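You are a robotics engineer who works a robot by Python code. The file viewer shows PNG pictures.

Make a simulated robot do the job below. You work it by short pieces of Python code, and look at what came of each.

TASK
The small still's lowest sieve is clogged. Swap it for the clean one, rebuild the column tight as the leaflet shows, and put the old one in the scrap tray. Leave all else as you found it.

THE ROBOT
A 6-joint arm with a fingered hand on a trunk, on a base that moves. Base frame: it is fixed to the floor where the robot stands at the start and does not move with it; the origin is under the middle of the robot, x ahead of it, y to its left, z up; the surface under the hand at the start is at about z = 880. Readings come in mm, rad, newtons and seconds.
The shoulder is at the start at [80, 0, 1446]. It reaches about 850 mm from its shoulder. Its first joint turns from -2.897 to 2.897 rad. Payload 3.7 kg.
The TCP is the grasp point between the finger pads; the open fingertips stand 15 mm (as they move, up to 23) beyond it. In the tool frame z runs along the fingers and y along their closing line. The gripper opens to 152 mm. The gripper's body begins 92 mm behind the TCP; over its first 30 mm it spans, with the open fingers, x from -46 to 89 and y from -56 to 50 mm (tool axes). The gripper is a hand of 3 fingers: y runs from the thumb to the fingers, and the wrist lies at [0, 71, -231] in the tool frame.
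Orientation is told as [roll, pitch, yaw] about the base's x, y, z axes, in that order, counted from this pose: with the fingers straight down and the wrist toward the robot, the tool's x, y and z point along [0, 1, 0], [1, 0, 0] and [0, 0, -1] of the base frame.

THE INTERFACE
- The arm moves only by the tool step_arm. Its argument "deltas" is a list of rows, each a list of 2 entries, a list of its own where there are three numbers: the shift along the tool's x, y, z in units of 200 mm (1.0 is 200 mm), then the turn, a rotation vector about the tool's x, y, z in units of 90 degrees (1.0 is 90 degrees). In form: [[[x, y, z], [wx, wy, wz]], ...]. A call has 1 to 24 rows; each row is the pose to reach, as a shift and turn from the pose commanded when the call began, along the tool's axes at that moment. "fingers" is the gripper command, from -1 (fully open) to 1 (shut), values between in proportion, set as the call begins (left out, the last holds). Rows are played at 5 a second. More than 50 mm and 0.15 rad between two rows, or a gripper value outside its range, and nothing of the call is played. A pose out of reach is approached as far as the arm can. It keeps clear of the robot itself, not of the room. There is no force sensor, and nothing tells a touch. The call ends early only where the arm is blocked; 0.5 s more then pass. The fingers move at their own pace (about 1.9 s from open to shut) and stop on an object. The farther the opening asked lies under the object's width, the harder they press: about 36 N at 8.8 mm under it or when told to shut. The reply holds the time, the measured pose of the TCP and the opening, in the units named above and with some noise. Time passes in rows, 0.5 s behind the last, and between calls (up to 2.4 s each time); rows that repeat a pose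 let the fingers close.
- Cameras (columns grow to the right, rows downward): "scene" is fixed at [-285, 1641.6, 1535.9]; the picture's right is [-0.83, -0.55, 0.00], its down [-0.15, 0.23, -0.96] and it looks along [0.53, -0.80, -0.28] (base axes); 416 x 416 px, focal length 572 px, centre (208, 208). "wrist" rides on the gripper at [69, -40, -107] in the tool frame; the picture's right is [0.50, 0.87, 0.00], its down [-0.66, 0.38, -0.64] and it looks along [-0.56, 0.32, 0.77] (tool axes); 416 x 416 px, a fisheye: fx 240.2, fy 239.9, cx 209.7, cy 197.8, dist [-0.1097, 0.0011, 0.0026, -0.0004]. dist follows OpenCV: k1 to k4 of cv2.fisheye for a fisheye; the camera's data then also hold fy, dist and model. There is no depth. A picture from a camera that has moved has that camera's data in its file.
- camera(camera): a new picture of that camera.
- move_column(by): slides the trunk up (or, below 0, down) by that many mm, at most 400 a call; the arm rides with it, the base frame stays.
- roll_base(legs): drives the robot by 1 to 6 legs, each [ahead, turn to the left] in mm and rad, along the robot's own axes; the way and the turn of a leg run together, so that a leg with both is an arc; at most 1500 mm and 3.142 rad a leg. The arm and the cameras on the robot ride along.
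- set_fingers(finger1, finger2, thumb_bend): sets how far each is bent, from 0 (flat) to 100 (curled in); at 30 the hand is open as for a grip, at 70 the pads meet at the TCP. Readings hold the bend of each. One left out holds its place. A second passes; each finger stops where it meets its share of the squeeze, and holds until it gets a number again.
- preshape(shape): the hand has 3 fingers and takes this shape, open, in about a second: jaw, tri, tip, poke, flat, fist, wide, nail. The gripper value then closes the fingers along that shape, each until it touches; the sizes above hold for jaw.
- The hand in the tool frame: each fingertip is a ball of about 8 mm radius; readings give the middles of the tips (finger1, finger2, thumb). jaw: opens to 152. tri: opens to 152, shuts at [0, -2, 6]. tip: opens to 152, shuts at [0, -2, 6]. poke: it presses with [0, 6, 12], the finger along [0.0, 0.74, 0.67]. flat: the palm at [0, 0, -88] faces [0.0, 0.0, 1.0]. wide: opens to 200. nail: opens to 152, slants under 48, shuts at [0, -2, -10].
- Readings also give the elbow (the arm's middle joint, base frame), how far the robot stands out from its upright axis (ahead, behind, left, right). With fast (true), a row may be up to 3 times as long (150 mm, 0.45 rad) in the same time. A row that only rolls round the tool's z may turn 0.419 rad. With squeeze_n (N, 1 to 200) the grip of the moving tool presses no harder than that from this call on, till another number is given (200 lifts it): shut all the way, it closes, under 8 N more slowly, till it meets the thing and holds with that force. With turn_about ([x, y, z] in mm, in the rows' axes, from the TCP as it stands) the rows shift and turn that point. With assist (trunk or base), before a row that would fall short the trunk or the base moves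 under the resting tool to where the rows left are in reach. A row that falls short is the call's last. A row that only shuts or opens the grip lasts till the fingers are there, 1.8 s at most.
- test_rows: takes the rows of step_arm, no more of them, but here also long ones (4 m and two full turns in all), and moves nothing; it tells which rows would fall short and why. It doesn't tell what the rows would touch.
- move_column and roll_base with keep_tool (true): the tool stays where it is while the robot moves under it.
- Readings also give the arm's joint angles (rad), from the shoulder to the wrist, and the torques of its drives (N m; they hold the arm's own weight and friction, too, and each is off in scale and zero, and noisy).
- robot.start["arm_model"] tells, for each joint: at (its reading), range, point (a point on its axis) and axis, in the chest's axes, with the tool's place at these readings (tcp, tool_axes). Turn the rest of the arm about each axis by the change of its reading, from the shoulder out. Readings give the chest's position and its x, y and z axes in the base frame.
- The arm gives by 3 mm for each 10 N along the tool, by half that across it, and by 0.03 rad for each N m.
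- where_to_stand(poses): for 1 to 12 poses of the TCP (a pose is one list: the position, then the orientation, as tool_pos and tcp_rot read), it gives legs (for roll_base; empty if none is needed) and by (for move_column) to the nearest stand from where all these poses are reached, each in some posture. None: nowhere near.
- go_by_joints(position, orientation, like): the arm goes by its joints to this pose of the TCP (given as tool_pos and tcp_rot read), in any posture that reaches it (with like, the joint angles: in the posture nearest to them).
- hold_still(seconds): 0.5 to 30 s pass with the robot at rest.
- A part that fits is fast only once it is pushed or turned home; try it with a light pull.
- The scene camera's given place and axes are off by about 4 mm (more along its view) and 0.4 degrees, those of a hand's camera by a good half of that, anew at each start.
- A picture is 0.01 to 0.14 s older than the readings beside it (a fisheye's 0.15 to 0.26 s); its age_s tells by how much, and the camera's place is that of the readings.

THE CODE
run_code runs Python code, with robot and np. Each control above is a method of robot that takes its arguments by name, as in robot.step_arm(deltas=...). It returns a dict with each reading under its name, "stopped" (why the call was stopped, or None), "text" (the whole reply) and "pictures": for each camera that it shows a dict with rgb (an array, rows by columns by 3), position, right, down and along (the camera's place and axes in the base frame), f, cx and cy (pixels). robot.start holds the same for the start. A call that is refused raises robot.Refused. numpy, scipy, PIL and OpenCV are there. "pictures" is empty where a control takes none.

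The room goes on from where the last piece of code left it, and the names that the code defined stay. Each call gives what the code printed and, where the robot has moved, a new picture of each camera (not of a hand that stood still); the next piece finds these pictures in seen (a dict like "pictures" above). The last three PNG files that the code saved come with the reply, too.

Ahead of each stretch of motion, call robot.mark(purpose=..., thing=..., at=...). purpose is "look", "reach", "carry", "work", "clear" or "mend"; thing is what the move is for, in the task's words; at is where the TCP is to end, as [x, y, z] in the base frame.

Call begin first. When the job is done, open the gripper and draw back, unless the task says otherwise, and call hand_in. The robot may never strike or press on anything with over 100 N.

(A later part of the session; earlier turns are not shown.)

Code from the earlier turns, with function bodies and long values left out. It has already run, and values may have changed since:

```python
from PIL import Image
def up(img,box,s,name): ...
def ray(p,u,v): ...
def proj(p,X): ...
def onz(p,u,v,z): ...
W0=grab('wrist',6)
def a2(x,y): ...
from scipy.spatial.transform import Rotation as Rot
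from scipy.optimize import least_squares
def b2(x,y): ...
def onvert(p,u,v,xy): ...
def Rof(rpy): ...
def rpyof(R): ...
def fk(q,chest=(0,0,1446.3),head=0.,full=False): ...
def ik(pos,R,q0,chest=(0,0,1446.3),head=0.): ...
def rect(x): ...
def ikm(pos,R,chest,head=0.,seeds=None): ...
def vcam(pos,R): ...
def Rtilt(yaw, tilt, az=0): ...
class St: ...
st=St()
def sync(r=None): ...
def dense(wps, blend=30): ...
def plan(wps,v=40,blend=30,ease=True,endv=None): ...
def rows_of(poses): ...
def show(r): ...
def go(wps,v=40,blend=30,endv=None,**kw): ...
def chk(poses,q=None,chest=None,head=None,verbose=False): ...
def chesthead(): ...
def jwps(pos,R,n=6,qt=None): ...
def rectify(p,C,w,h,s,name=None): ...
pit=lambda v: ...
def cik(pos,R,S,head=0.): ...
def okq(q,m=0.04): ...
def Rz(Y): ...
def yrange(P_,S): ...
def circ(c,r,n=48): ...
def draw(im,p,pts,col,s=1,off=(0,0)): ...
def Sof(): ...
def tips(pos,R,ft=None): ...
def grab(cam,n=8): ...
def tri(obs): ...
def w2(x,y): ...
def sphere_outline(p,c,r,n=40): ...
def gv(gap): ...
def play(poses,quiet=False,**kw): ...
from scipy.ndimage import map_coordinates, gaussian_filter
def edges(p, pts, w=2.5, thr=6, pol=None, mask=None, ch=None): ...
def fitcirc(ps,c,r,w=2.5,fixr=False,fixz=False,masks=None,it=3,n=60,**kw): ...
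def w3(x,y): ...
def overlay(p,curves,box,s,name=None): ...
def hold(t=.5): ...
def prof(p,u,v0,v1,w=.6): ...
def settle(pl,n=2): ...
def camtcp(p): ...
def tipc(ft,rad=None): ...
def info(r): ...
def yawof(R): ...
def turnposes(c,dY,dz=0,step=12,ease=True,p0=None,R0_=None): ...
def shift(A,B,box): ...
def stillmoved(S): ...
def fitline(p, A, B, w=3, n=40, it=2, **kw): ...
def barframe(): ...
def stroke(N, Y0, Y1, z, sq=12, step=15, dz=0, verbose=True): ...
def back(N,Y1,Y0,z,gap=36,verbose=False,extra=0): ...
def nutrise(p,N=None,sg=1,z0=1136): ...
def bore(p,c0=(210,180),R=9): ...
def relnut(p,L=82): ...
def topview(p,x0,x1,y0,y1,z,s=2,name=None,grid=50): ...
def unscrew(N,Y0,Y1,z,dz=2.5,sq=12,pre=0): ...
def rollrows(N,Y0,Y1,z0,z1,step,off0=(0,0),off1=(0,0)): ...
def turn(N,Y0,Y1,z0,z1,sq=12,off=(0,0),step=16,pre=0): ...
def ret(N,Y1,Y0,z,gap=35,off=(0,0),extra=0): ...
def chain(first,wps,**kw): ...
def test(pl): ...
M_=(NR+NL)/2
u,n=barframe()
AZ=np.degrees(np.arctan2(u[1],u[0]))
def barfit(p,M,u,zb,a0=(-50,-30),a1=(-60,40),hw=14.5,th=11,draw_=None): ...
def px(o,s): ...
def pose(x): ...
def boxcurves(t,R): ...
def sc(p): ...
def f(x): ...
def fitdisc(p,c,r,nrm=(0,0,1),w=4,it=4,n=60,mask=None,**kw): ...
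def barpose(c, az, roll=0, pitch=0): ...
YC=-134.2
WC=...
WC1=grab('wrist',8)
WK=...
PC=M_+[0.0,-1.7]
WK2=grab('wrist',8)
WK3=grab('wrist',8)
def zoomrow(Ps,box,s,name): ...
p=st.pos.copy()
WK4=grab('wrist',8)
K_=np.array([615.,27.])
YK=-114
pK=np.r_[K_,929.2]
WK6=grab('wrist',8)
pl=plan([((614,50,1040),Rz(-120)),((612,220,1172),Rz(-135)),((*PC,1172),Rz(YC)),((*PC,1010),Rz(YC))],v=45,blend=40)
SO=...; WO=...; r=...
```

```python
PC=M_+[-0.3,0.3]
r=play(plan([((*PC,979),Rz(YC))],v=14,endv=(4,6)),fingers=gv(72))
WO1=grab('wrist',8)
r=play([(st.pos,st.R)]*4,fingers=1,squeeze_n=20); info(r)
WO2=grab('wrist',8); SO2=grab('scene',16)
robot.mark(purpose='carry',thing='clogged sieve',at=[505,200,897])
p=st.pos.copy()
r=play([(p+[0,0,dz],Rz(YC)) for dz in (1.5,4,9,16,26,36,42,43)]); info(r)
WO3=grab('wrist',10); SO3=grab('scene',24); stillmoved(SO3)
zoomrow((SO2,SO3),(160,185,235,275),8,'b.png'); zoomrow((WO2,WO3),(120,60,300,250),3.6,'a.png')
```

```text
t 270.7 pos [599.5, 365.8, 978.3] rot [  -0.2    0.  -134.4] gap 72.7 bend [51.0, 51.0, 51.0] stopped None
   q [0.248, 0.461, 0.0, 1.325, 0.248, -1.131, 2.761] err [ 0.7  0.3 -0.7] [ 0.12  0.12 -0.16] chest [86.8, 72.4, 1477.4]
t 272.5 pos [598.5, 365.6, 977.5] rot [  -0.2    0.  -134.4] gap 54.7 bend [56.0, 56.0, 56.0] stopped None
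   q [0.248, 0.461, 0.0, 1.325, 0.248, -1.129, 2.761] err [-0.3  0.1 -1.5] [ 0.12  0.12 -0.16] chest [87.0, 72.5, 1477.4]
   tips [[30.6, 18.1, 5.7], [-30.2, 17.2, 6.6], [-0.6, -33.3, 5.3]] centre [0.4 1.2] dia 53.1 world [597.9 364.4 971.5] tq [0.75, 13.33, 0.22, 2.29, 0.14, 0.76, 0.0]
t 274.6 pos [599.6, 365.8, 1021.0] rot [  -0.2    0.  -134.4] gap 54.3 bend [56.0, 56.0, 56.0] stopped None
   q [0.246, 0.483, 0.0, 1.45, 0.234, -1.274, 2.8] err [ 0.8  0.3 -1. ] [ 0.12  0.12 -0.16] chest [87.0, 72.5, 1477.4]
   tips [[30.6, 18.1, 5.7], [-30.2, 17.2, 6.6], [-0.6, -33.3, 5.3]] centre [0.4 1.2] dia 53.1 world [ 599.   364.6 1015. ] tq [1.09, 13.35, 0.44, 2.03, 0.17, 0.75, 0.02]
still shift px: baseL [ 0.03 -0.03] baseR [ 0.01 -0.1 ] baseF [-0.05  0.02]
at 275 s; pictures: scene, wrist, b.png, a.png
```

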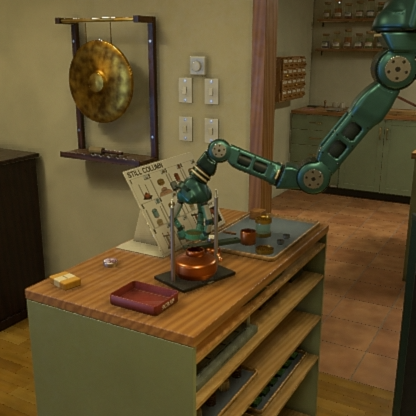

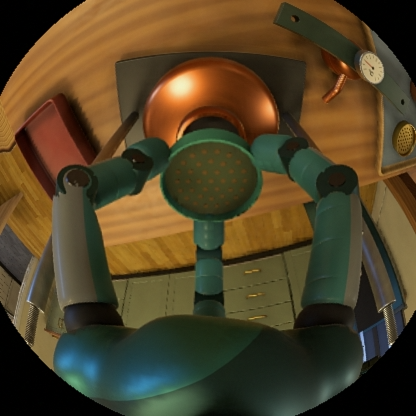

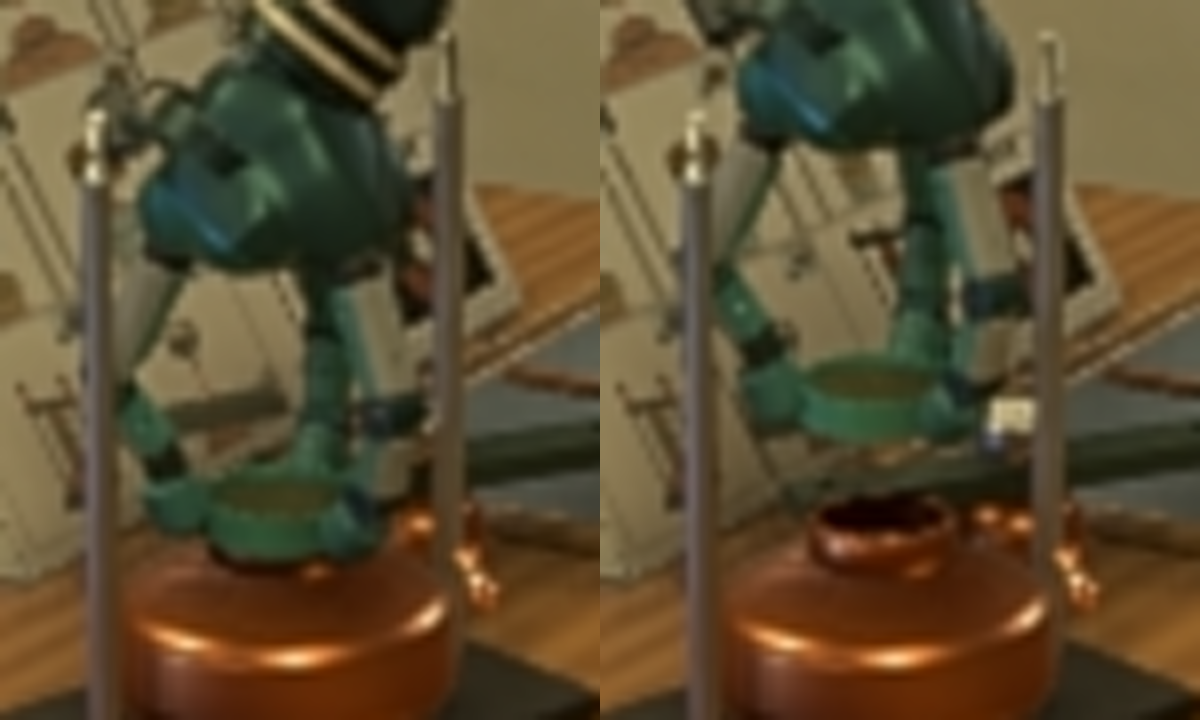

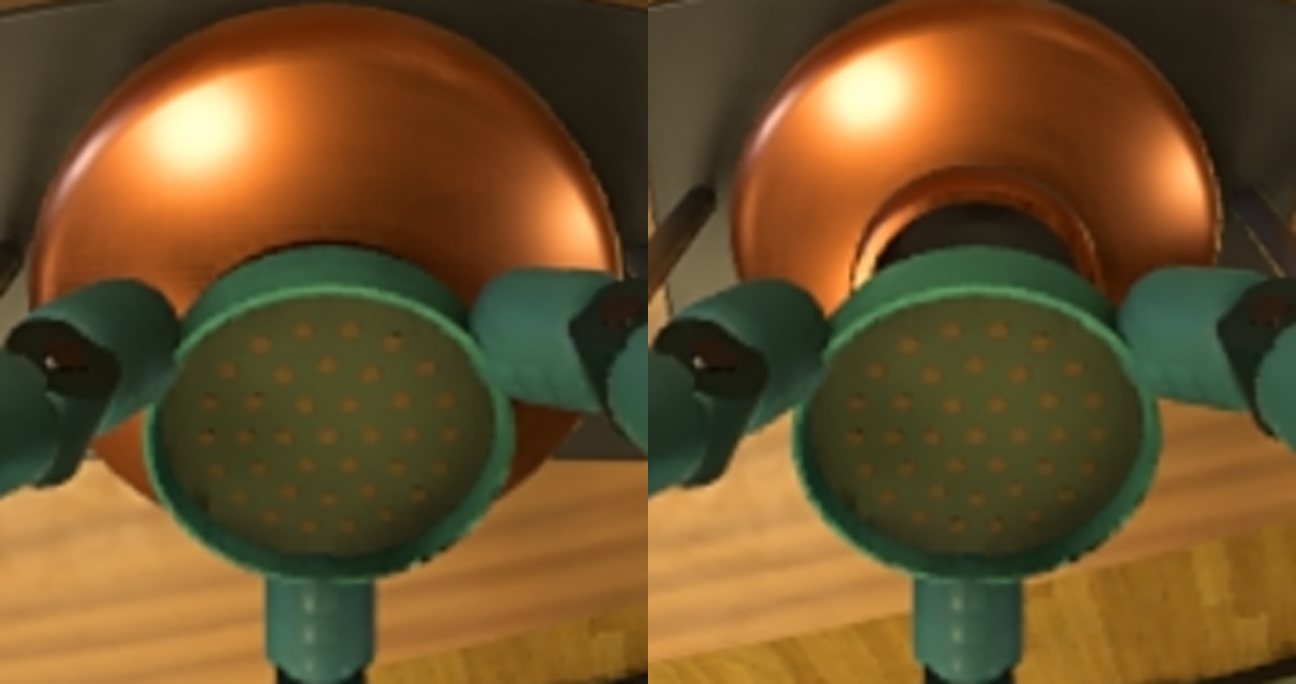

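```python
O_=np.array([510.,200.]); YO=-128
pl=plan([((*PC,1170),Rz(YC)),((560,240,1168),Rz(-138)),((518,203,1040),Rz(-134)),((*O_,950),Rz(YO)),((*O_,896.5),Rz(YO))],v=45,blend=40,endv=(8,4))
if test(pl):
    robot.mark(purpose='carry',thing='clogged sieve',at=[*O_,897])
    r=play(pl); info(r); WO4=grab('wrist',8)
```

```text
worst 0.0 margin 0.11 dq 0.13 end q [ 0.63  0.06  0.    1.6   0.54 -1.2   2.22]
17 rows ok
t 278.5 pos [510.0, 200.4, 895.0] rot [   0.    -0.1 -127.9] gap 54.5 bend [56.0, 56.0, 56.0] stopped None
   q [0.623, 0.063, 0.0, 1.593, 0.539, -1.199, 2.222] err [ 0.   0.4 -1.5] [-0.05  0.04  0.06] chest [86.9, 72.3, 1477.4]
   tips [[30.6, 18.1, 5.7], [-30.2, 17.2, 6.6], [-0.6, -33.3, 5.3]] centre [0.4 1.2] dia 53.1 world [509.6 199.1 889. ] tq [0.66, 7.11, 0.25, 1.87, 0.32, 0.5, 0.03]
at 278 s; pictures: scene, wrist
```

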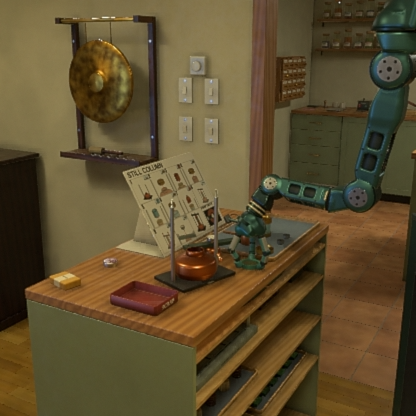

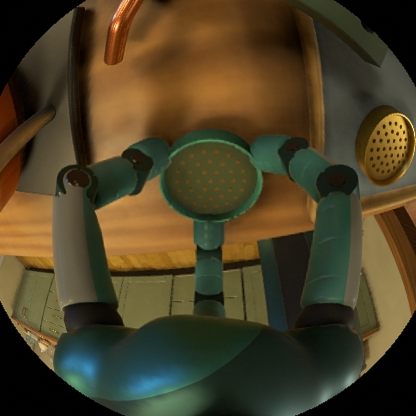

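```python
r=play([(np.r_[O_,z],Rz(YO)) for z in (895,893.7)]); info(r)
robot.mark(purpose='clear',thing='clogged sieve',at=[*O_,940])
pO=np.r_[O_,895.2]
r=play([(pO,Rz(YO))]*2+[(pO+[0,0,dz],Rz(YO)) for dz in (4,18,34,42)],fingers=gv(74))
WO5=grab('wrist',8)
print(fitcirc([WK6],(527,72,899),28.6,fixr=True,w=3),fitcirc([W0],(528,71,899),28.6,fixr=True,w=3))
C_=np.array([528.,71.5]); YCl=-128
pl=plan([((512,190,975),Rz(-128)),((526,90,975),Rz(YCl)),((*C_,928),Rz(YCl))],v=36,blend=30)
if test(pl):
    robot.mark(purpose='reach',thing='clean sieve',at=[*C_,900])
    r=play(settle(pl,2)); WS=grab('wrist',10); print(camtcp(WS)[0])
    overlay(WS,[circ((*C_,900),28.6),circ((*C_,885),28.6)],(120,50,300,220),6,'a.png')
```

```text
t 279.4 pos [510.1, 200.4, 894.7] rot [   0.1   -0.1 -128.1] gap 54.6 bend [56.0, 56.0, 56.0] stopped None
   q [0.623, 0.065, 0.0, 1.588, 0.538, -1.196, 2.222] err [0.1 0.4 1. ] [-0.12 -0.05 -0.06] chest [85.1, 70.6, 1477.8]
   tips [[30.6, 18.1, 5.7], [-30.2, 17.2, 6.6], [-0.6, -33.3, 5.3]] centre [0.4 1.2] dia 53.1 world [509.7 199.1 888.7] tq [0.49, 6.45, -0.15, 0.68, 0.14, 0.28, 0.12]
t 281.0 pos [509.9, 201.2, 936.2] rot [   0.     0.1 -128.1] gap 74.2 bend [51.0, 51.0, 51.0] stopped None
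   q [0.623, 0.066, 0.0, 1.744, 0.515, -1.332, 2.304] err [-0.1  1.2 -1. ] [ 0.05 -0.04 -0.06] chest [84.6, 69.9, 1477.2]
(array([526.276,  73.348, 899.617,  28.6  ]), 0.29, 57) (array([528.624,  69.99 , 897.865,  28.6  ]), 0.3, 56)
worst 0.0 margin 0.43 dq 0.09 end q [ 1.    0.17  0.    1.58  0.65 -1.48  1.96]
8 rows ok
t 283.0 pos [528.6, 71.2, 926.3] rot [  -0.1   -0.1 -127.9] gap 74.3 bend [51.0, 51.0, 51.0] stopped None
   q [0.998, 0.166, 0.0, 1.578, 0.651, -1.484, 1.957] err [ 0.6 -0.3 -1.7] [0.03 0.13 0.06] chest [84.5, 69.8, 1477.2]
[529.021  72.346 925.299]
at 283 s; pictures: scene, wrist, a.png
```

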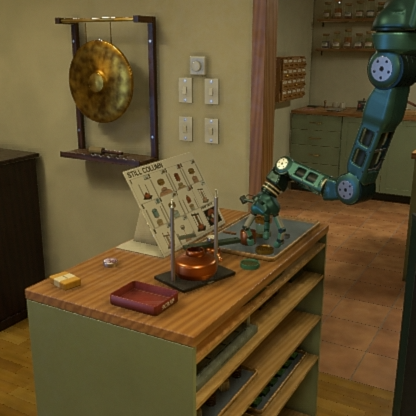

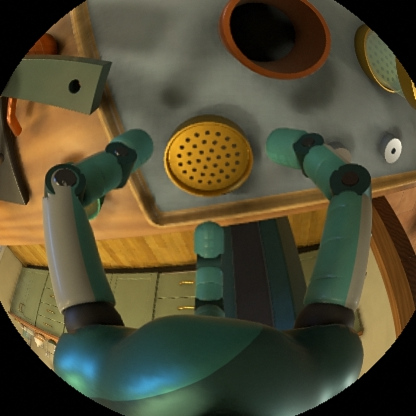

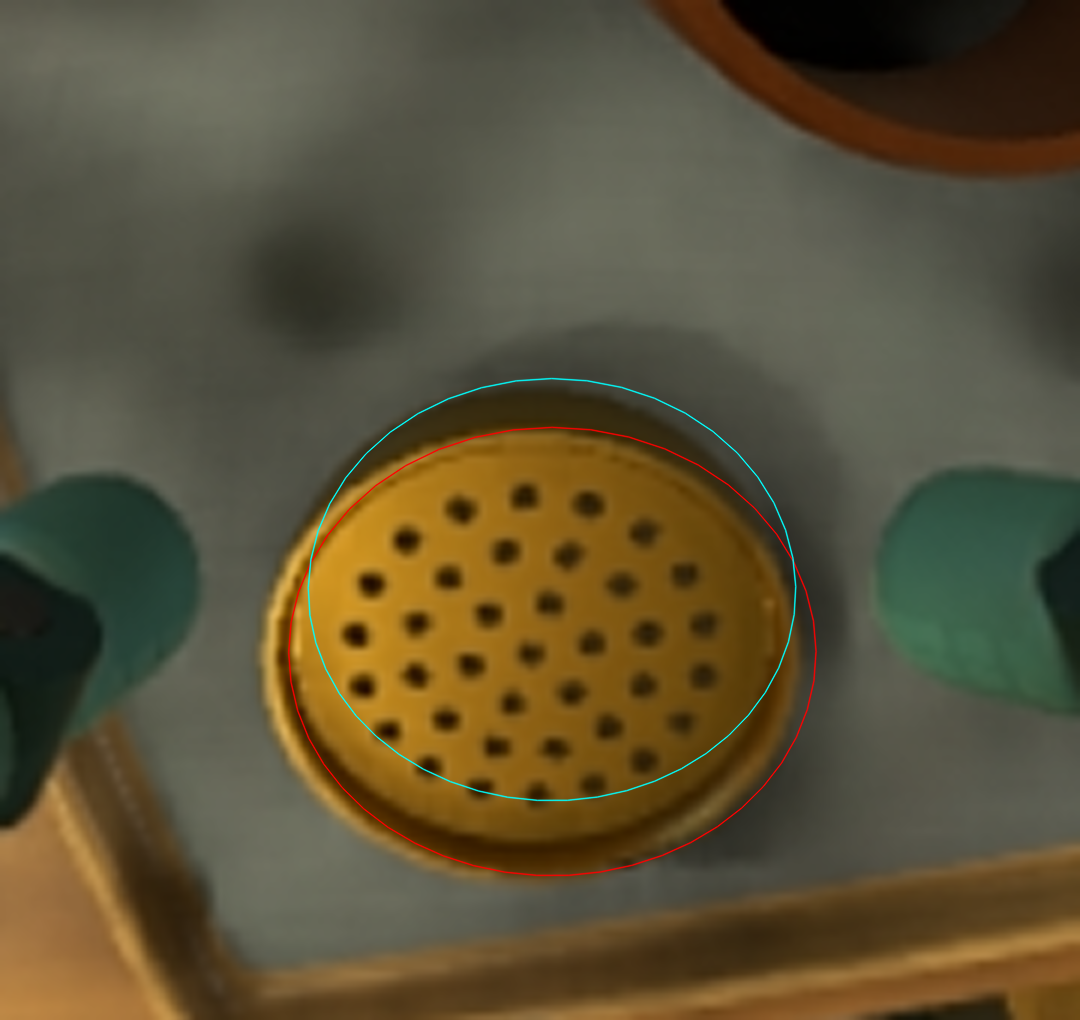

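```python
c=fitcirc([WS],(527.3,73.8,900),28.8,fixz=True,w=2); print(c)
C_=np.array([527.0,73.4])
r=play(plan([((*C_,901.3),Rz(YCl))],v=12,endv=(4,5)),fingers=gv(67))
r=play([(st.pos,st.R)]*4,fingers=1,squeeze_n=20); info(r)
WS2=grab('wrist',8); zoomrow((WO3,WS2),(140,110,280,240),4.6,'a.png')
```

```text
(array([528.033,  73.172, 900.   ,  28.324]), 0.2, 55)
t 284.4 pos [527.0, 74.3, 899.7] rot [   0.    -0.1 -128.1] gap 65.3 bend [53.0, 53.0, 53.0] stopped None
   q [0.993, 0.161, 0.0, 1.489, 0.656, -1.403, 1.902] err [ 0.   0.9 -1.6] [-0.05  0.04 -0.06] chest [84.3, 69.9, 1477.3]
t 286.0 pos [528.0, 73.4, 900.0] rot [   0.    -0.1 -128.1] gap 54.2 bend [56.0, 57.0, 56.0] stopped None
   q [0.993, 0.161, 0.0, 1.487, 0.654, -1.4, 1.901] err [ 1.   0.  -1.3] [-0.05  0.04 -0.06] chest [84.6, 69.8, 1477.2]
   tips [[31.0, 17.3, 6.3], [-29.3, 16.8, 5.7], [0.6, -33.1, 6.4]] centre [1. 1.] dia 52.3 world [528.1  72.  894. ] tq [0.67, 8.05, 0.55, 1.21, 0.58, 0.02, 0.06]
at 286 s; pictures: scene, wrist, a.png
```

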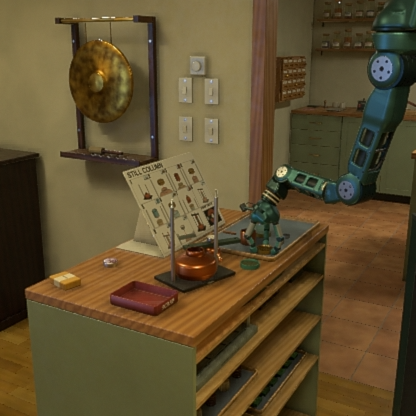

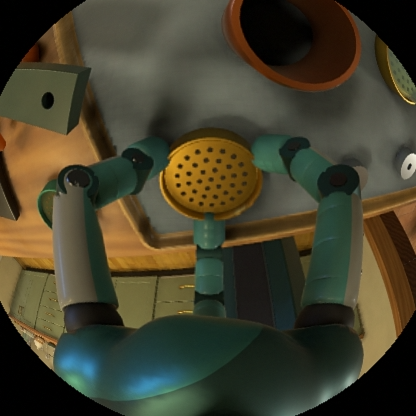

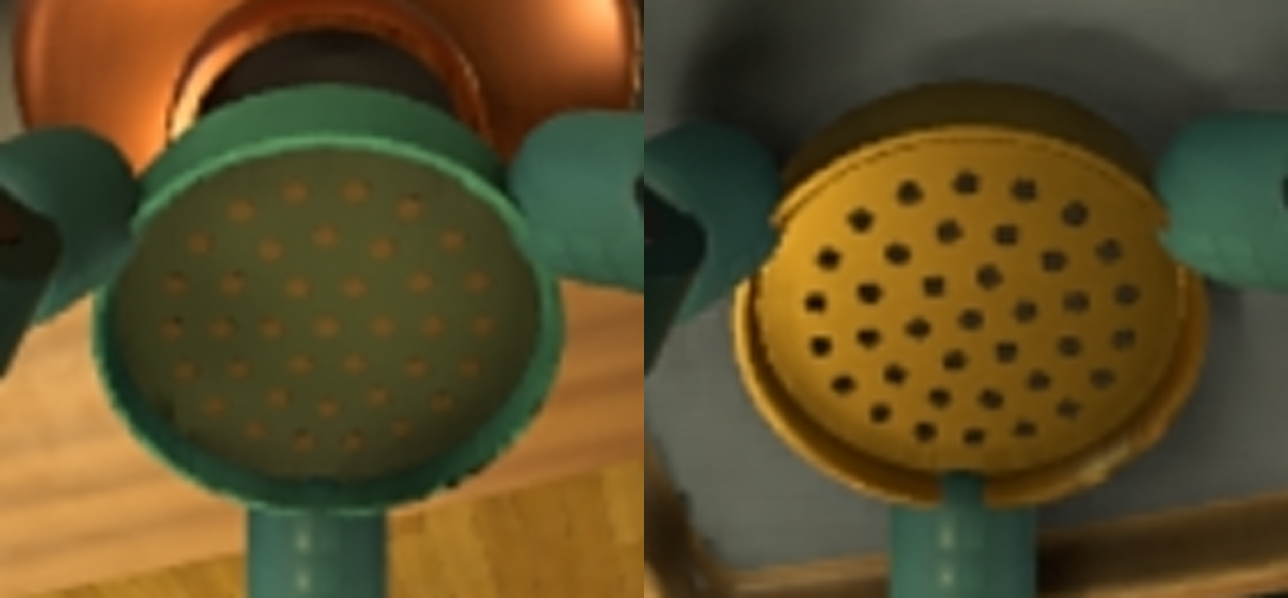

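```python
PC=M_+[-0.3,0.0]
pl=chain([(st.pos+[0,0,4],st.R),(st.pos+[0,0,14],st.R)],[((529,80,985),Rz(-130)),((560,225,1170),Rz(-140)),((*PC,1172),Rz(YC)),((*PC,997),Rz(YC))],v=45,blend=40,endv=(6,8))
if test(pl):
    robot.mark(purpose='carry',thing='clean sieve',at=[*M_,979])
    r=play(settle(pl,2)); info(r); WS3=grab('wrist',10); SS3=grab('scene',24); print(camtcp(WS3)[0])
    zoomrow((WO3,WS3),(120,50,300,240),3.8,'a.png'); zoomrow((SO2,SS3),(170,225,225,270),12,'b.png')
```

```text
worst 0.0 margin 0.1 dq 0.15 end q [ 0.25  0.47  0.    1.38  0.24 -1.19  2.78]
19 rows ok
t 290.7 pos [599.4, 364.4, 995.9] rot [   0.1    0.2 -134.4] gap 54.0 bend [56.0, 57.0, 56.0] stopped None
   q [0.248, 0.463, 0.0, 1.391, 0.241, -1.192, 2.777] err [ 0.6 -0.8 -1.1] [ 0.04 -0.2  -0.22] chest [84.7, 70.0, 1477.2]
   tips [[31.0, 17.3, 6.3], [-29.3, 16.8, 5.7], [0.6, -33.1, 6.4]] centre [1. 1.] dia 52.3 world [599.4 363.  989.9] tq [0.91, 13.33, 0.16, 2.09, 0.08, 0.64, 0.05]
[599.103 364.4   995.838]
at 291 s; pictures: scene, wrist, a.png, b.png
```

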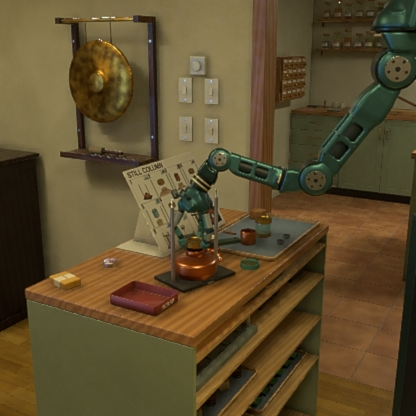

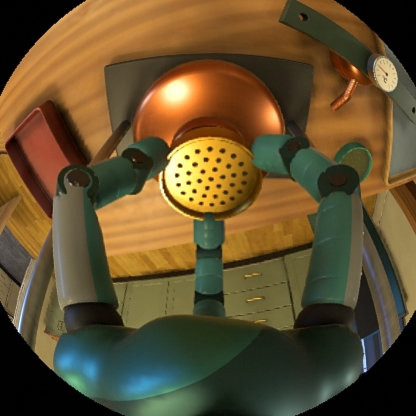

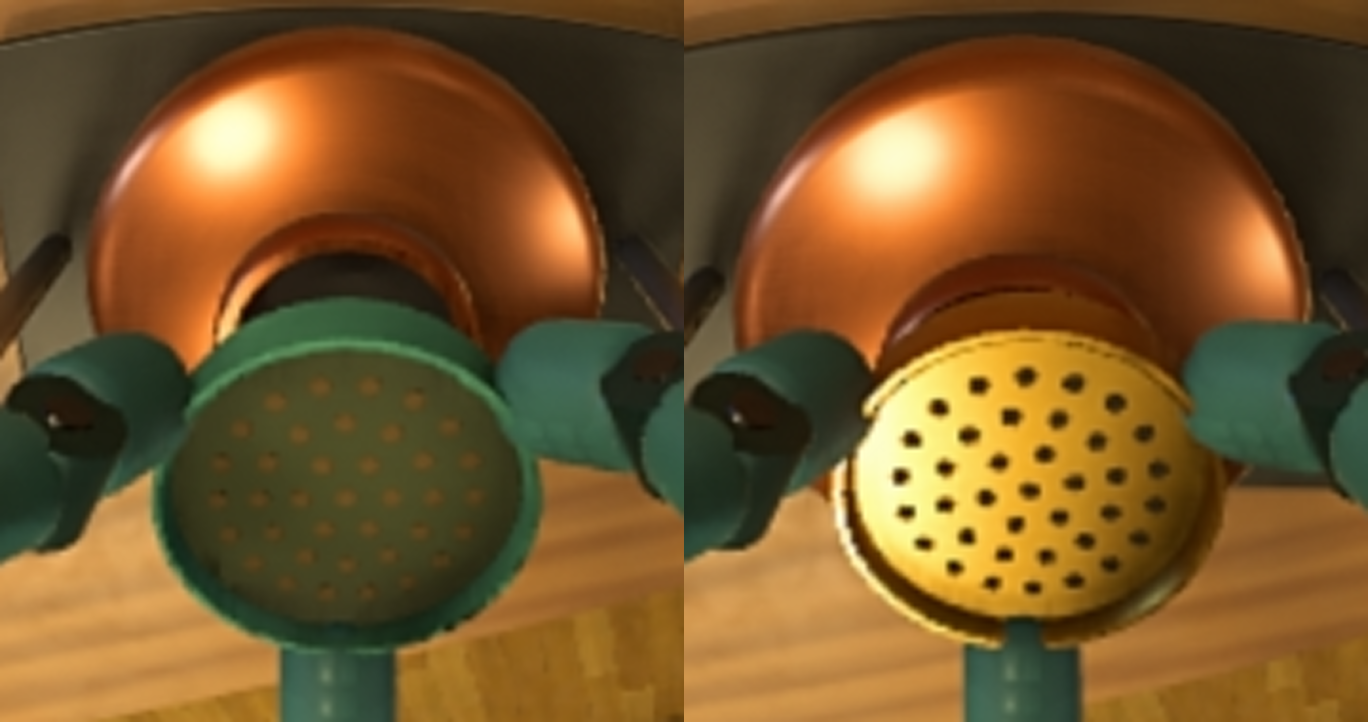

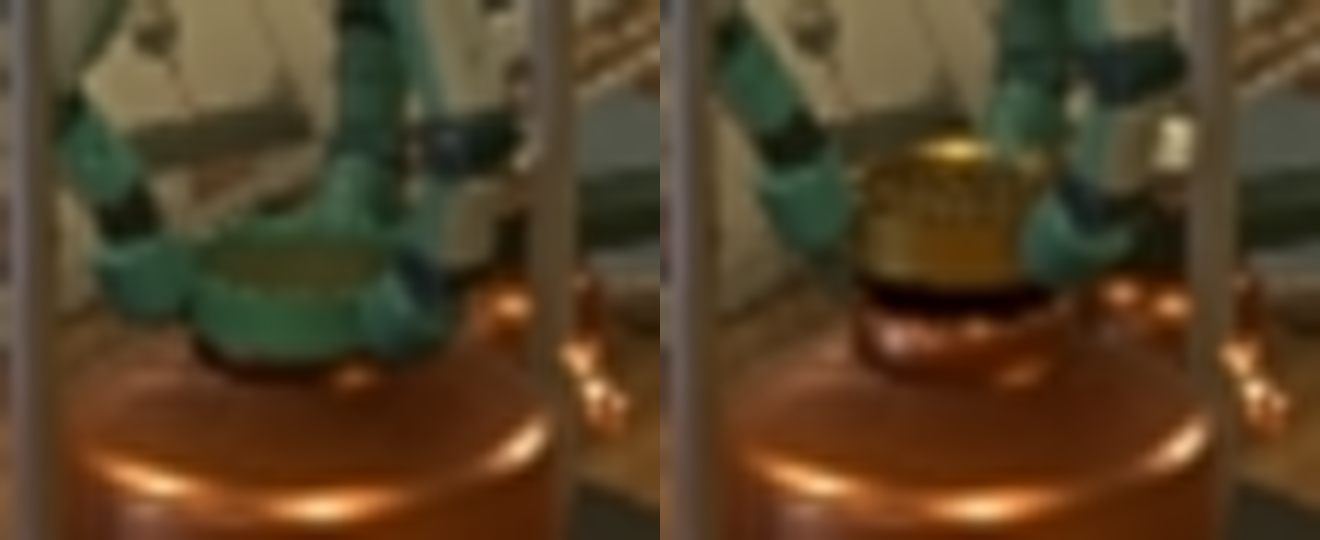

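```python
ZP=888.
def platepts(a=95.5,b=63.5,c=None,az=None):
    c=np.r_[M_ if c is None else c,ZP]; az=np.radians(AZ if az is None else az); uu=np.array([np.cos(az),np.sin(az),0]); nn=np.array([uu[1],-uu[0],0])
    return [np.linspace(c+nn*b-uu*(a-4),c+nn*b+uu*(a-4),60),np.linspace(c+uu*a+nn*(b-3),c+uu*a+nn*5,20),np.linspace(c-uu*a+nn*(b-3),c-uu*a+nn*5,20)]
def boilpts(r,z,c=None):
    t=np.radians(np.linspace(AZ-90-95,AZ-90+95,60)); return np.r_[M_ if c is None else c,z]+r*np.stack([np.cos(t),np.sin(t),0*t],-1)
def fitgen(p,fn,x0,w=3,it=3,thr=8,prior=None):
    x=np.array(x0,float)
    for k in range(it):
        E=[edges(p,c,w if k==0 else 1.6,thr=thr) for c in fn(x)]
        def f(y):
            o=np.concatenate([((proj(p,c[e[0]])-e[1])*e[2]).sum(1) for c,e in zip(fn(y),E)])
            return o if prior is None else np.r_[o,(y-x0)/np.array(prior)*.2]
        s=least_squares(f,x,loss='cauchy',f_scale=.25); x=s.x
    return x,round(float(np.median(np.abs(s.fun))),2),len(s.fun)
REFS=dict(WC=WC,WC1=WC1,WK=WK,WK2=WK2,WO=WO,WO1=WO1,WO2=WO2,WO3=WO3,WS3=WS3)
for k,W in REFS.items():
    a=fitgen(W,lambda x:platepts(x[0],x[1],M_+x[2]*u[:2],x[3]),[97,63,0,AZ],w=4); b=fitgen(W,lambda x:[boilpts(x[2],925,x[:2])],[*M_,62],w=5)
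    print(k,a,b)
```

```text
WC (array([ 74.112,  66.493, -23.259,  75.56 ]), 0.19, 77) (array([603.167, 366.504,  59.747]), 0.12, 51)
WC1 (array([100.827,  64.91 ,   0.901,  75.6  ]), 0.17, 94) (array([600.478, 365.424,  60.433]), 0.1, 49)
WK (array([ 83.44 ,  64.985, -15.278,  75.717]), 0.2, 79) (array([601.464, 366.053,  59.905]), 0.14, 52)
WK2 (array([ 87.938,  65.529, -11.11 ,  75.53 ]), 0.2, 77) (array([598.67 , 367.241,  63.09 ]), 0.41, 50)
WO (array([140.473,  67.878,  42.659,  75.222]), 0.12, 72) (array([603.334, 366.119,  59.85 ]), 0.17, 48)
WO1 (array([ 81.307,  67.516, -18.217,  75.805]), 0.14, 75) (array([604.912, 364.701,  58.878]), 0.16, 39)
WO2 (array([ 85.576,  47.764, -13.675,  74.785]), 0.19, 33) (array([604.283, 364.719,  58.839]), 0.14, 44)
WO3 (array([92.691, 64.734, -7.479, 75.631]), 0.17, 78) (array([600.279, 365.882,  60.754]), 0.13, 48)
WS3 (array([ 82.37 ,  65.914, -17.586,  75.941]), 0.16, 81) (array([603.246, 364.793,  58.798]), 0.15, 46)
at 291 s; pictures: none, as the robot has not moved
```

```python
def pl2(x): return platepts(x[0],x[1],M_+x[2]*u[:2],x[3])
ims=[]
for W in (WC,WO2,WS3):
    ims.append(overlay(W,platepts(101,65)+[boilpts(61,925)],(85,35,340,185),3.6))
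Image.fromarray(np.vstack(ims)).save('a.png')
for k,W in REFS.items():
    a=fitgen(W,pl2,[101.5,65.5,0.3,AZ],w=3.5); print(k,a)
```

```text
WC (array([102.242,  66.567,   0.955,  75.7  ]), 0.17, 88)
WC1 (array([100.806,  64.907,   0.886,  75.599]), 0.13, 94)
WK (array([100.611,  65.098,   1.921,  75.643]), 0.19, 97)
WK2 (array([100.938,  65.532,   1.82 ,  75.626]), 0.19, 94)
WO (array([100.648,  66.885,   2.538,  75.697]), 0.11, 95)
WO1 (array([100.659,  67.539,   1.126,  75.81 ]), 0.1, 100)
WO2 (array([100.785,  66.925,   1.028,  75.871]), 0.11, 100)
WO3 (array([101.211,  64.739,   1.054,  75.594]), 0.18, 91)
WS3 (array([100.84 ,  65.9  ,   0.885,  75.899]), 0.18, 98)
at 291 s; pictures: a.png
```

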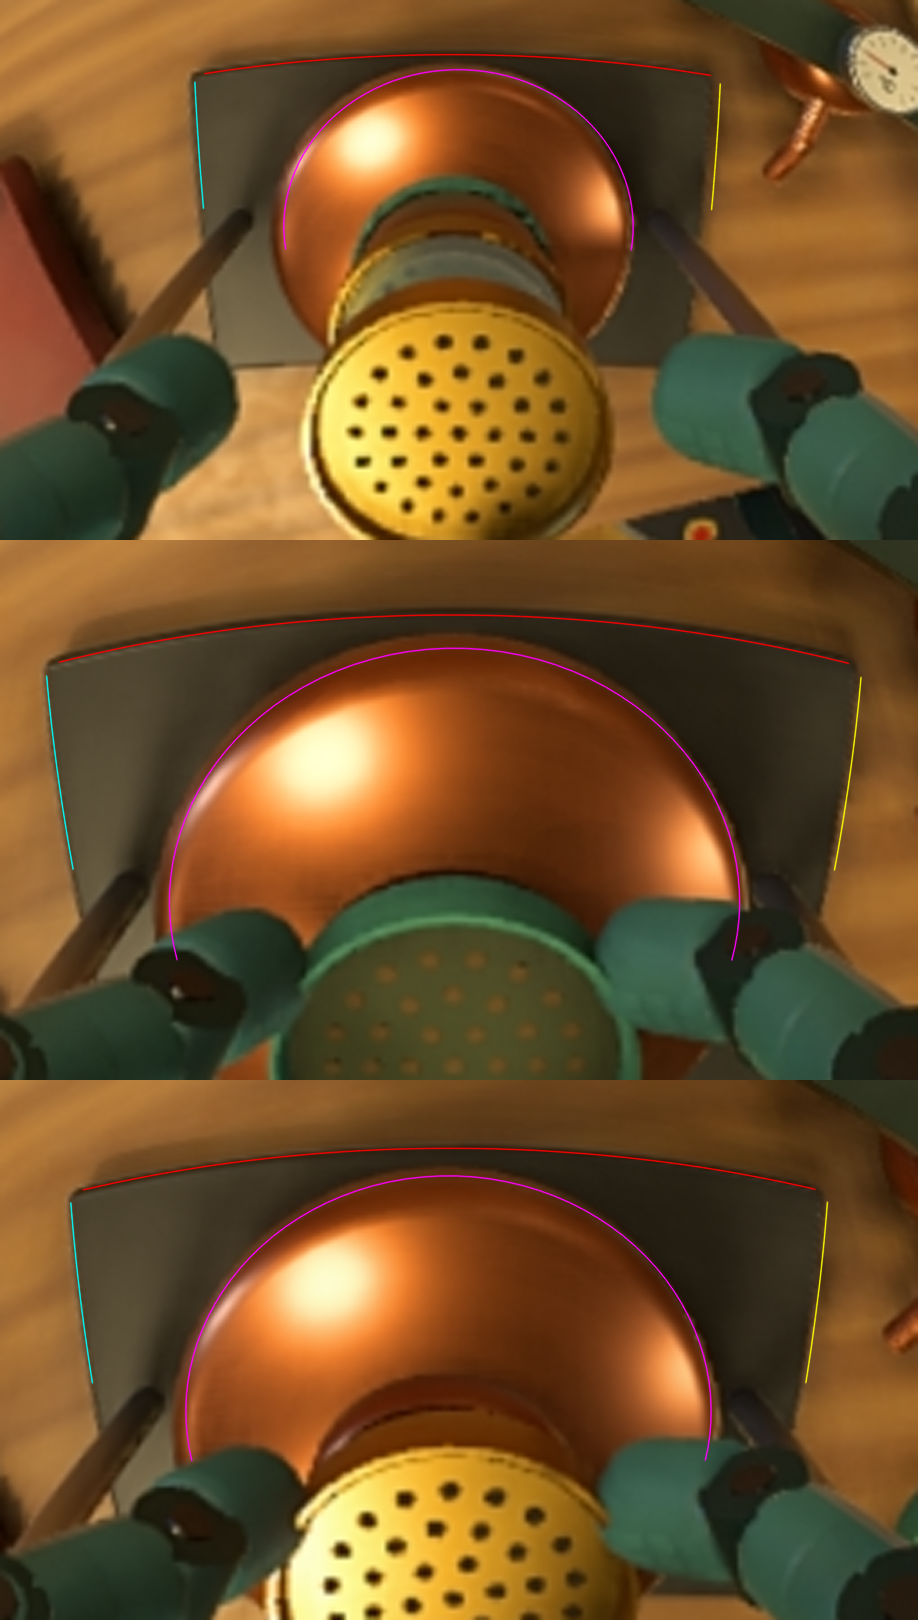

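```python
def platepts2(d,a=100.8,b=66.0,daz=0):
    c=np.r_[M_,ZP]+d; az=np.radians(75.72+daz); uu=np.array([np.cos(az),np.sin(az),0]); nn=np.array([uu[1],-uu[0],0]); dz=np.array([0,0,-8.])
    return [np.linspace(c+dz+nn*b-uu*(a-6),c+dz+nn*b+uu*(a-6),60),np.linspace(c+uu*a+nn*(b-5),c+uu*a+nn*5,20),np.linspace(c-uu*a+nn*5,c-uu*a+nn*(b-5),20)]
def locate(p):
    x=np.zeros(4); fn=lambda x:platepts2(x[:3],daz=x[3])
    for k in range(3):
        C=fn(x); E=[]
        for c in C:
            e1=edges(p,c,3.5 if k==0 else 1.8,thr=5,ch=(1,0,-.7)); e2=edges(p,c,3.5 if k==0 else 1.8,thr=5,ch=(-1,0,.7))
            E.append(e1 if e1[3].sum()>e2[3].sum() else e2)
        s=least_squares(lambda y:np.r_[np.concatenate([((proj(p,c[e[0]])-e[1])*e[2]).sum(1) for c,e in zip(fn(y),E)]),y[2]*.5],x,loss='cauchy',f_scale=.25); x=s.x
    return x,round(float(np.median(np.abs(s.fun))),2),len(s.fun)
def holes(phi,s=1.,rr=(6.7,13.4,20.1)):
    P_=[(0,0)]
    for r_,m in zip(rr,(6,12,18)): P_+=[(r_*s*np.cos(phi+2*np.pi*k/m),r_*s*np.sin(phi+2*np.pi*k/m)) for k in range(m)]
    return np.c_[np.array(P_),np.zeros(37)]
def fitholes(p,c,old=False,fixz=False,s0=1.,search=3):
    F=p['f64']; g=(F[...,1]-F[...,0]*.9) if old else np.log(F[...,:2].mean(2)+10)
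    D=gaussian_filter(g,4)-gaussian_filter(g,1.1); c=np.array(c,float); best=(-1e9,)
    for dx in np.arange(-search,search+.1,.75):
        for dy in np.arange(-search,search+.1,.75):
            for ph in np.radians(np.arange(0,60,3)):
                uv=proj(p,c+[dx,dy,0]+holes(ph,s0)); sco=map_coordinates(D,[uv[:,1],uv[:,0]],order=1).sum()
                if sco>best[0]: best=(sco,dx,dy,ph)
    x=np.r_[c+[best[1],best[2],0],best[3],0,0,s0]; yy,xx=np.mgrid[-5:6,-5:6]
    def pts(x): return x[:3]+holes(x[3],x[6])@Rot.from_rotvec([x[4],x[5],0]).as_matrix().T
    free=[0,1,3,4,5]+([6] if fixz else [2])
    for it in range(3):
        uv=proj(p,pts(x)); ob=[];ok=[]
        for q in uv:
            for j in range(3):
                i0,j0=int(round(q[0])),int(round(q[1])); w=np.clip(D[j0-5:j0+6,i0-5:i0+6],0,None)*np.exp(-(((xx+i0-q[0])**2+(yy+j0-q[1])**2)/(2*2.2**2)))
                if w.sum()>1e-6: q=np.array([i0+(w*xx).sum()/w.sum(),j0+(w*yy).sum()/w.sum()])
            ob.append(q)
        ob=np.array(ob)
        def f(y): z=x.copy(); z[free]=y; return (proj(p,pts(z))-ob).ravel()
        s=least_squares(f,x[free],loss='cauchy',f_scale=.3); x[free]=s.x
    return x,round(float(np.median(np.abs(s.fun))),2)
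for k,W in REFS.items(): print(k,locate(W))
for k,W,z in (('WC',WC,1073),('WC1',WC1,1073)): print(k,fitholes(W,(599.5,365.5,z),fixz=True),fitholes(W,(599.5,365.5,z)))
for k,W,z in (('WO',WO,974),('WO1',WO1,974),('WO2',WO2,974),('WO3',WO3,1017)): print(k,fitholes(W,(599.5,365.5,z),old=True))
print('WS3',fitholes(WS3,(599.5,364.5,991)))
```

```text
WC (array([ 0.875,  2.551, -0.821, -0.037]), 0.19, 101)
WC1 (array([-1.227,  1.165,  0.266, -0.091]), 0.11, 101)
WK (array([-0.872,  2.099, -0.333, -0.022]), 0.18, 100)
WK2 (array([-0.466,  2.005,  0.321, -0.137]), 0.11, 101)
WO (array([ 0.944,  2.424, -0.286, -0.037]), 0.1, 101)
WO1 (array([ 1.174,  0.866, -0.307,  0.069]), 0.1, 101)
WO2 (array([0.589, 0.909, 0.074, 0.11 ]), 0.1, 101)
WO3 (array([-1.327,  1.461,  0.996, -0.116]), 0.19, 101)
WS3 (array([-0.35 ,  0.978,  0.135,  0.161]), 0.11, 101)
WC (array([ 600.015,  365.947, 1073.   ,    0.247,   -0.004,   -0.   ,    0.967]), 0.11) (array([ 597.342,  366.583, 1068.163,    0.247,   -0.004,   -0.   ,    1.   ]), 0.11)
WC1 (array([ 600.727,  364.023, 1073.   ,    0.245,    0.004,   -0.004,    0.936]), 0.13) (array([ 595.667,  365.201, 1068.745,    0.245,    0.004,   -0.004,    1.   ]), 0.13)
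WO (array([599.996, 366.805, 973.583,   0.274,   0.008,   0.042,   1.   ]), 0.23)
WO1 (array([598.983, 365.882, 970.491,   0.273,   0.008,   0.017,   1.   ]), 0.08)
WO2 (array([597.899, 365.712, 971.317,   0.289,   0.006,   0.024,   1.   ]), 0.13)
WO3 (array([ 596.821,  366.677, 1015.972,    0.288,    0.007,    0.023,    1.   ]), 0.13)
WS3 (array([597.05 , 364.572, 988.143,   0.481,   0.002,  -0.001,   1.   ]), 0.1)
at 291 s; pictures: none, as the robot has not moved
```

```python
REF1=np.array([597.4,364.7])
def where(p,c,**kw):
    d=locate(p)[0]; x,e=fitholes(p,c,**kw); return x[:3]-d[:3],np.degrees(x[4:6]).round(1),e
PC=PC+[-0.2,1.3]
r=play([(np.r_[PC,z],Rz(YC)) for z in (994,990.5,988.5,988.5)]); info(r)
WS4=grab('wrist',10); print(where(WS4,(597.3,365.5,979.5)))
```

```text
t 292.0 pos [598.9, 367.9, 988.4] rot [   0.1    0.2 -134.4] gap 54.0 bend [56.0, 57.0, 56.0] stopped None
   q [0.243, 0.461, 0.0, 1.36, 0.239, -1.161, 2.773] err [ 0.3  1.4 -0.1] [ 0.04 -0.2  -0.22] chest [84.8, 70.1, 1477.2]
   tips [[31.0, 17.3, 6.3], [-29.3, 16.8, 5.7], [0.6, -33.1, 6.4]] centre [1. 1.] dia 52.3 world [598.9 366.5 982.4] tq [1.11, 12.83, 0.05, 1.78, 0.09, 0.74, 0.0]
(array([597.194, 366.342, 979.419]), array([ 0.2, -0.1]), 0.09)
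at 292 s; pictures: scene, wrist
```

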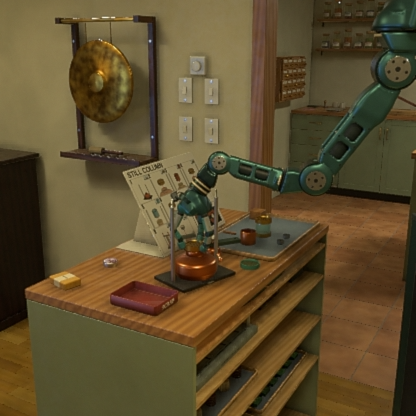

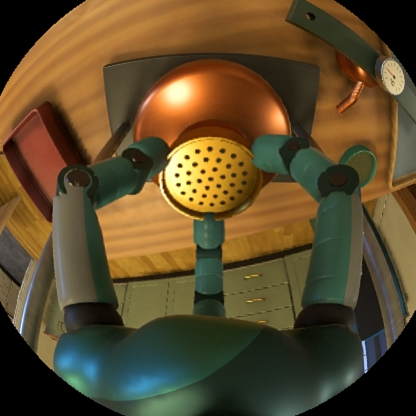

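```python
PC=PC+[0.1,-0.5]
r=play([(np.r_[PC,z],Rz(YC)) for z in (987,985,983,981,979,977.5,977.5)]); info(r)
WS5=grab('wrist',10); SS5=grab('scene',24); print(where(WS5,(597.3,365,971.5)))
zoomrow((WO2,WS5),(120,50,300,240),3.8,'a.png'); zoomrow((SO2,SS5),(170,225,225,270),12,'b.png')
```

```text
t 293.9 pos [599.9, 366.4, 977.6] rot [   0.1    0.2 -134.4] gap 54.0 bend [56.0, 57.0, 56.0] stopped None
   q [0.246, 0.459, 0.0, 1.325, 0.246, -1.124, 2.761] err [1.2 0.4 0.1] [ 0.08 -0.24 -0.22] chest [84.1, 69.7, 1477.3]
   tips [[31.0, 17.3, 6.3], [-29.3, 16.8, 5.7], [0.6, -33.1, 6.4]] centre [1. 1.] dia 52.3 world [599.9 365.  971.6] tq [0.83, 10.62, -0.1, 1.15, 0.02, 0.58, 0.04]
(array([597.473, 364.981, 969.806]), array([ 0.1, -0.5]), 0.1)
at 294 s; pictures: scene, wrist, a.png, b.png
```

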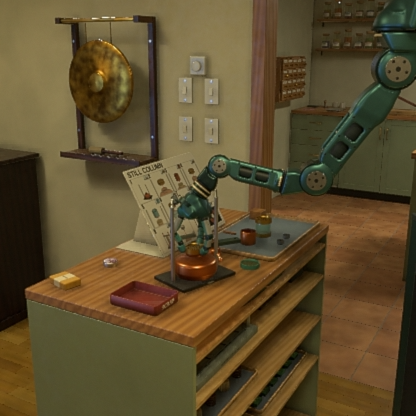

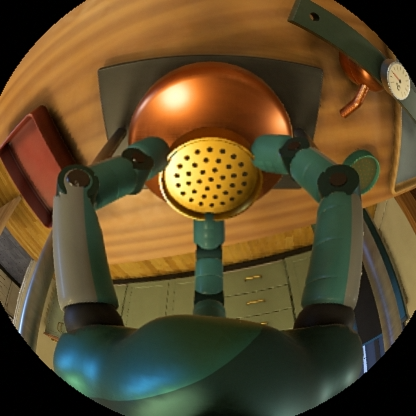

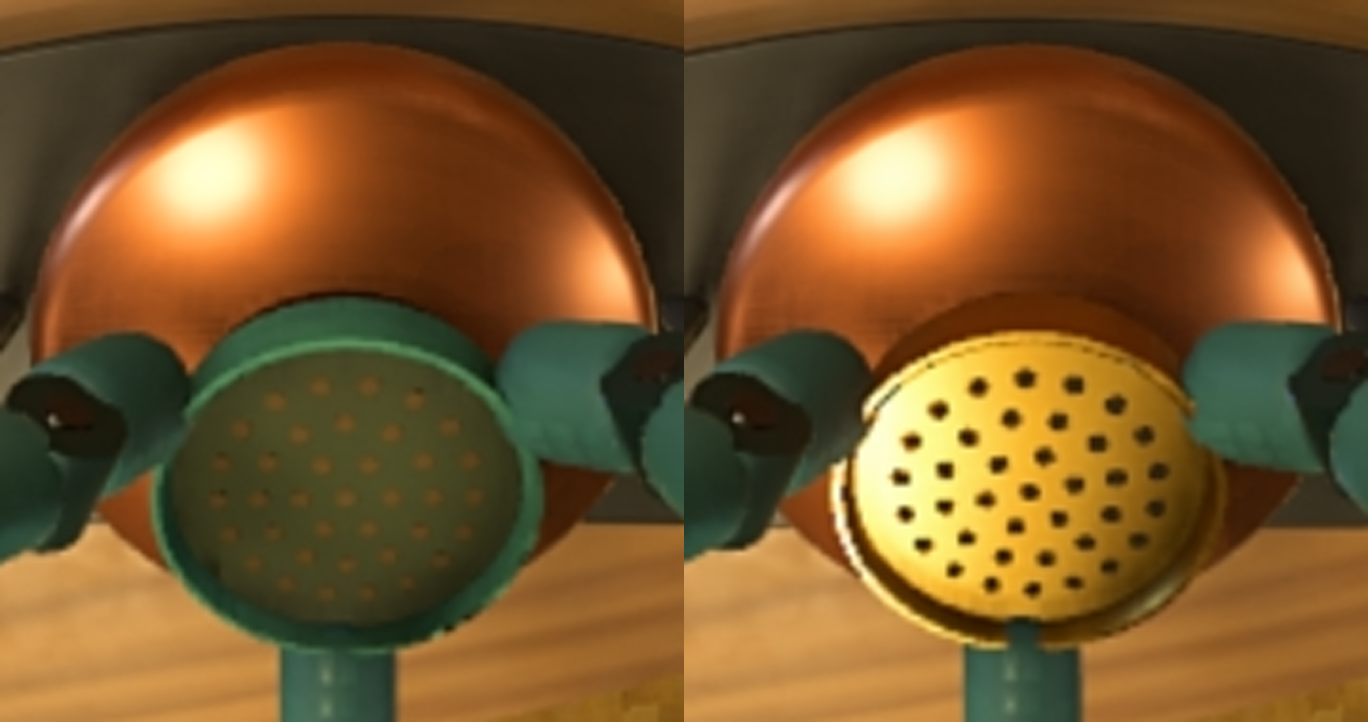

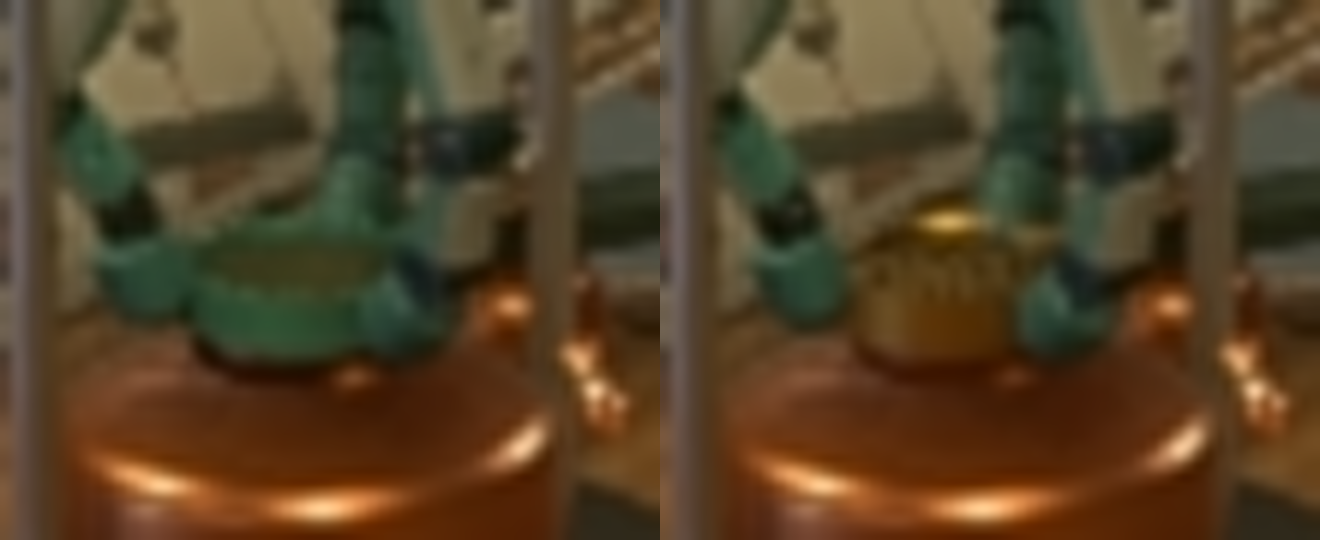

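```python
r=play([(np.r_[PC,z],Rz(YC)) for z in (976,974.5)]); info(r)
WS6=grab('wrist',6); print(where(WS6,(597.3,365,970)))
robot.mark(purpose='clear',thing='clean sieve',at=[*M_,1015])
pp=np.r_[PC,978.]
r=play([(pp,Rz(YC))]*3+[(pp+[0,0,dz],Rz(YC)) for dz in (4,16,28,33,33)],fingers=gv(72))
WS7=grab('wrist',10); SS7=grab('scene',24); print(where(WS7,(597.3,365,970)))
zoomrow((WO,WS7),(120,50,300,240),3.8,'a.png'); zoomrow((SO,SS7),(170,225,225,270),12,'b.png')
```

```text
t 294.8 pos [599.2, 365.7, 977.3] rot [   0.2    0.4 -134.2] gap 54.0 bend [56.0, 57.0, 56.0] stopped None
   q [0.246, 0.459, 0.0, 1.319, 0.246, -1.117, 2.759] err [ 0.5 -0.3  2.8] [ 0.17 -0.4  -0.04] chest [85.1, 70.0, 1476.1]
   tips [[30.4, 18.0, 4.1], [-29.3, 16.8, 5.7], [0.6, -33.1, 6.4]] centre [0.9 1. ] dia 52.2 world [599.2 364.4 971.3] tq [0.69, 9.78, 0.23, 0.63, -0.13, 0.42, -0.01]
(array([597.485, 364.691, 969.796]), array([ 0.2, -0.1]), 0.1)
t 296.7 pos [599.2, 366.8, 1011.0] rot [   0.1    0.1 -134.4] gap 72.8 bend [51.0, 51.0, 51.0] stopped None
   q [0.246, 0.471, 0.0, 1.433, 0.234, -1.241, 2.793] err [0.5 0.8 0. ] [ 0.   -0.16 -0.16] chest [85.9, 69.9, 1477.3]
(array([597.937, 365.156, 970.201]), array([-0.1, -0.1]), 0.08)
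at 297 s; pictures: scene, wrist, a.png, b.png
```

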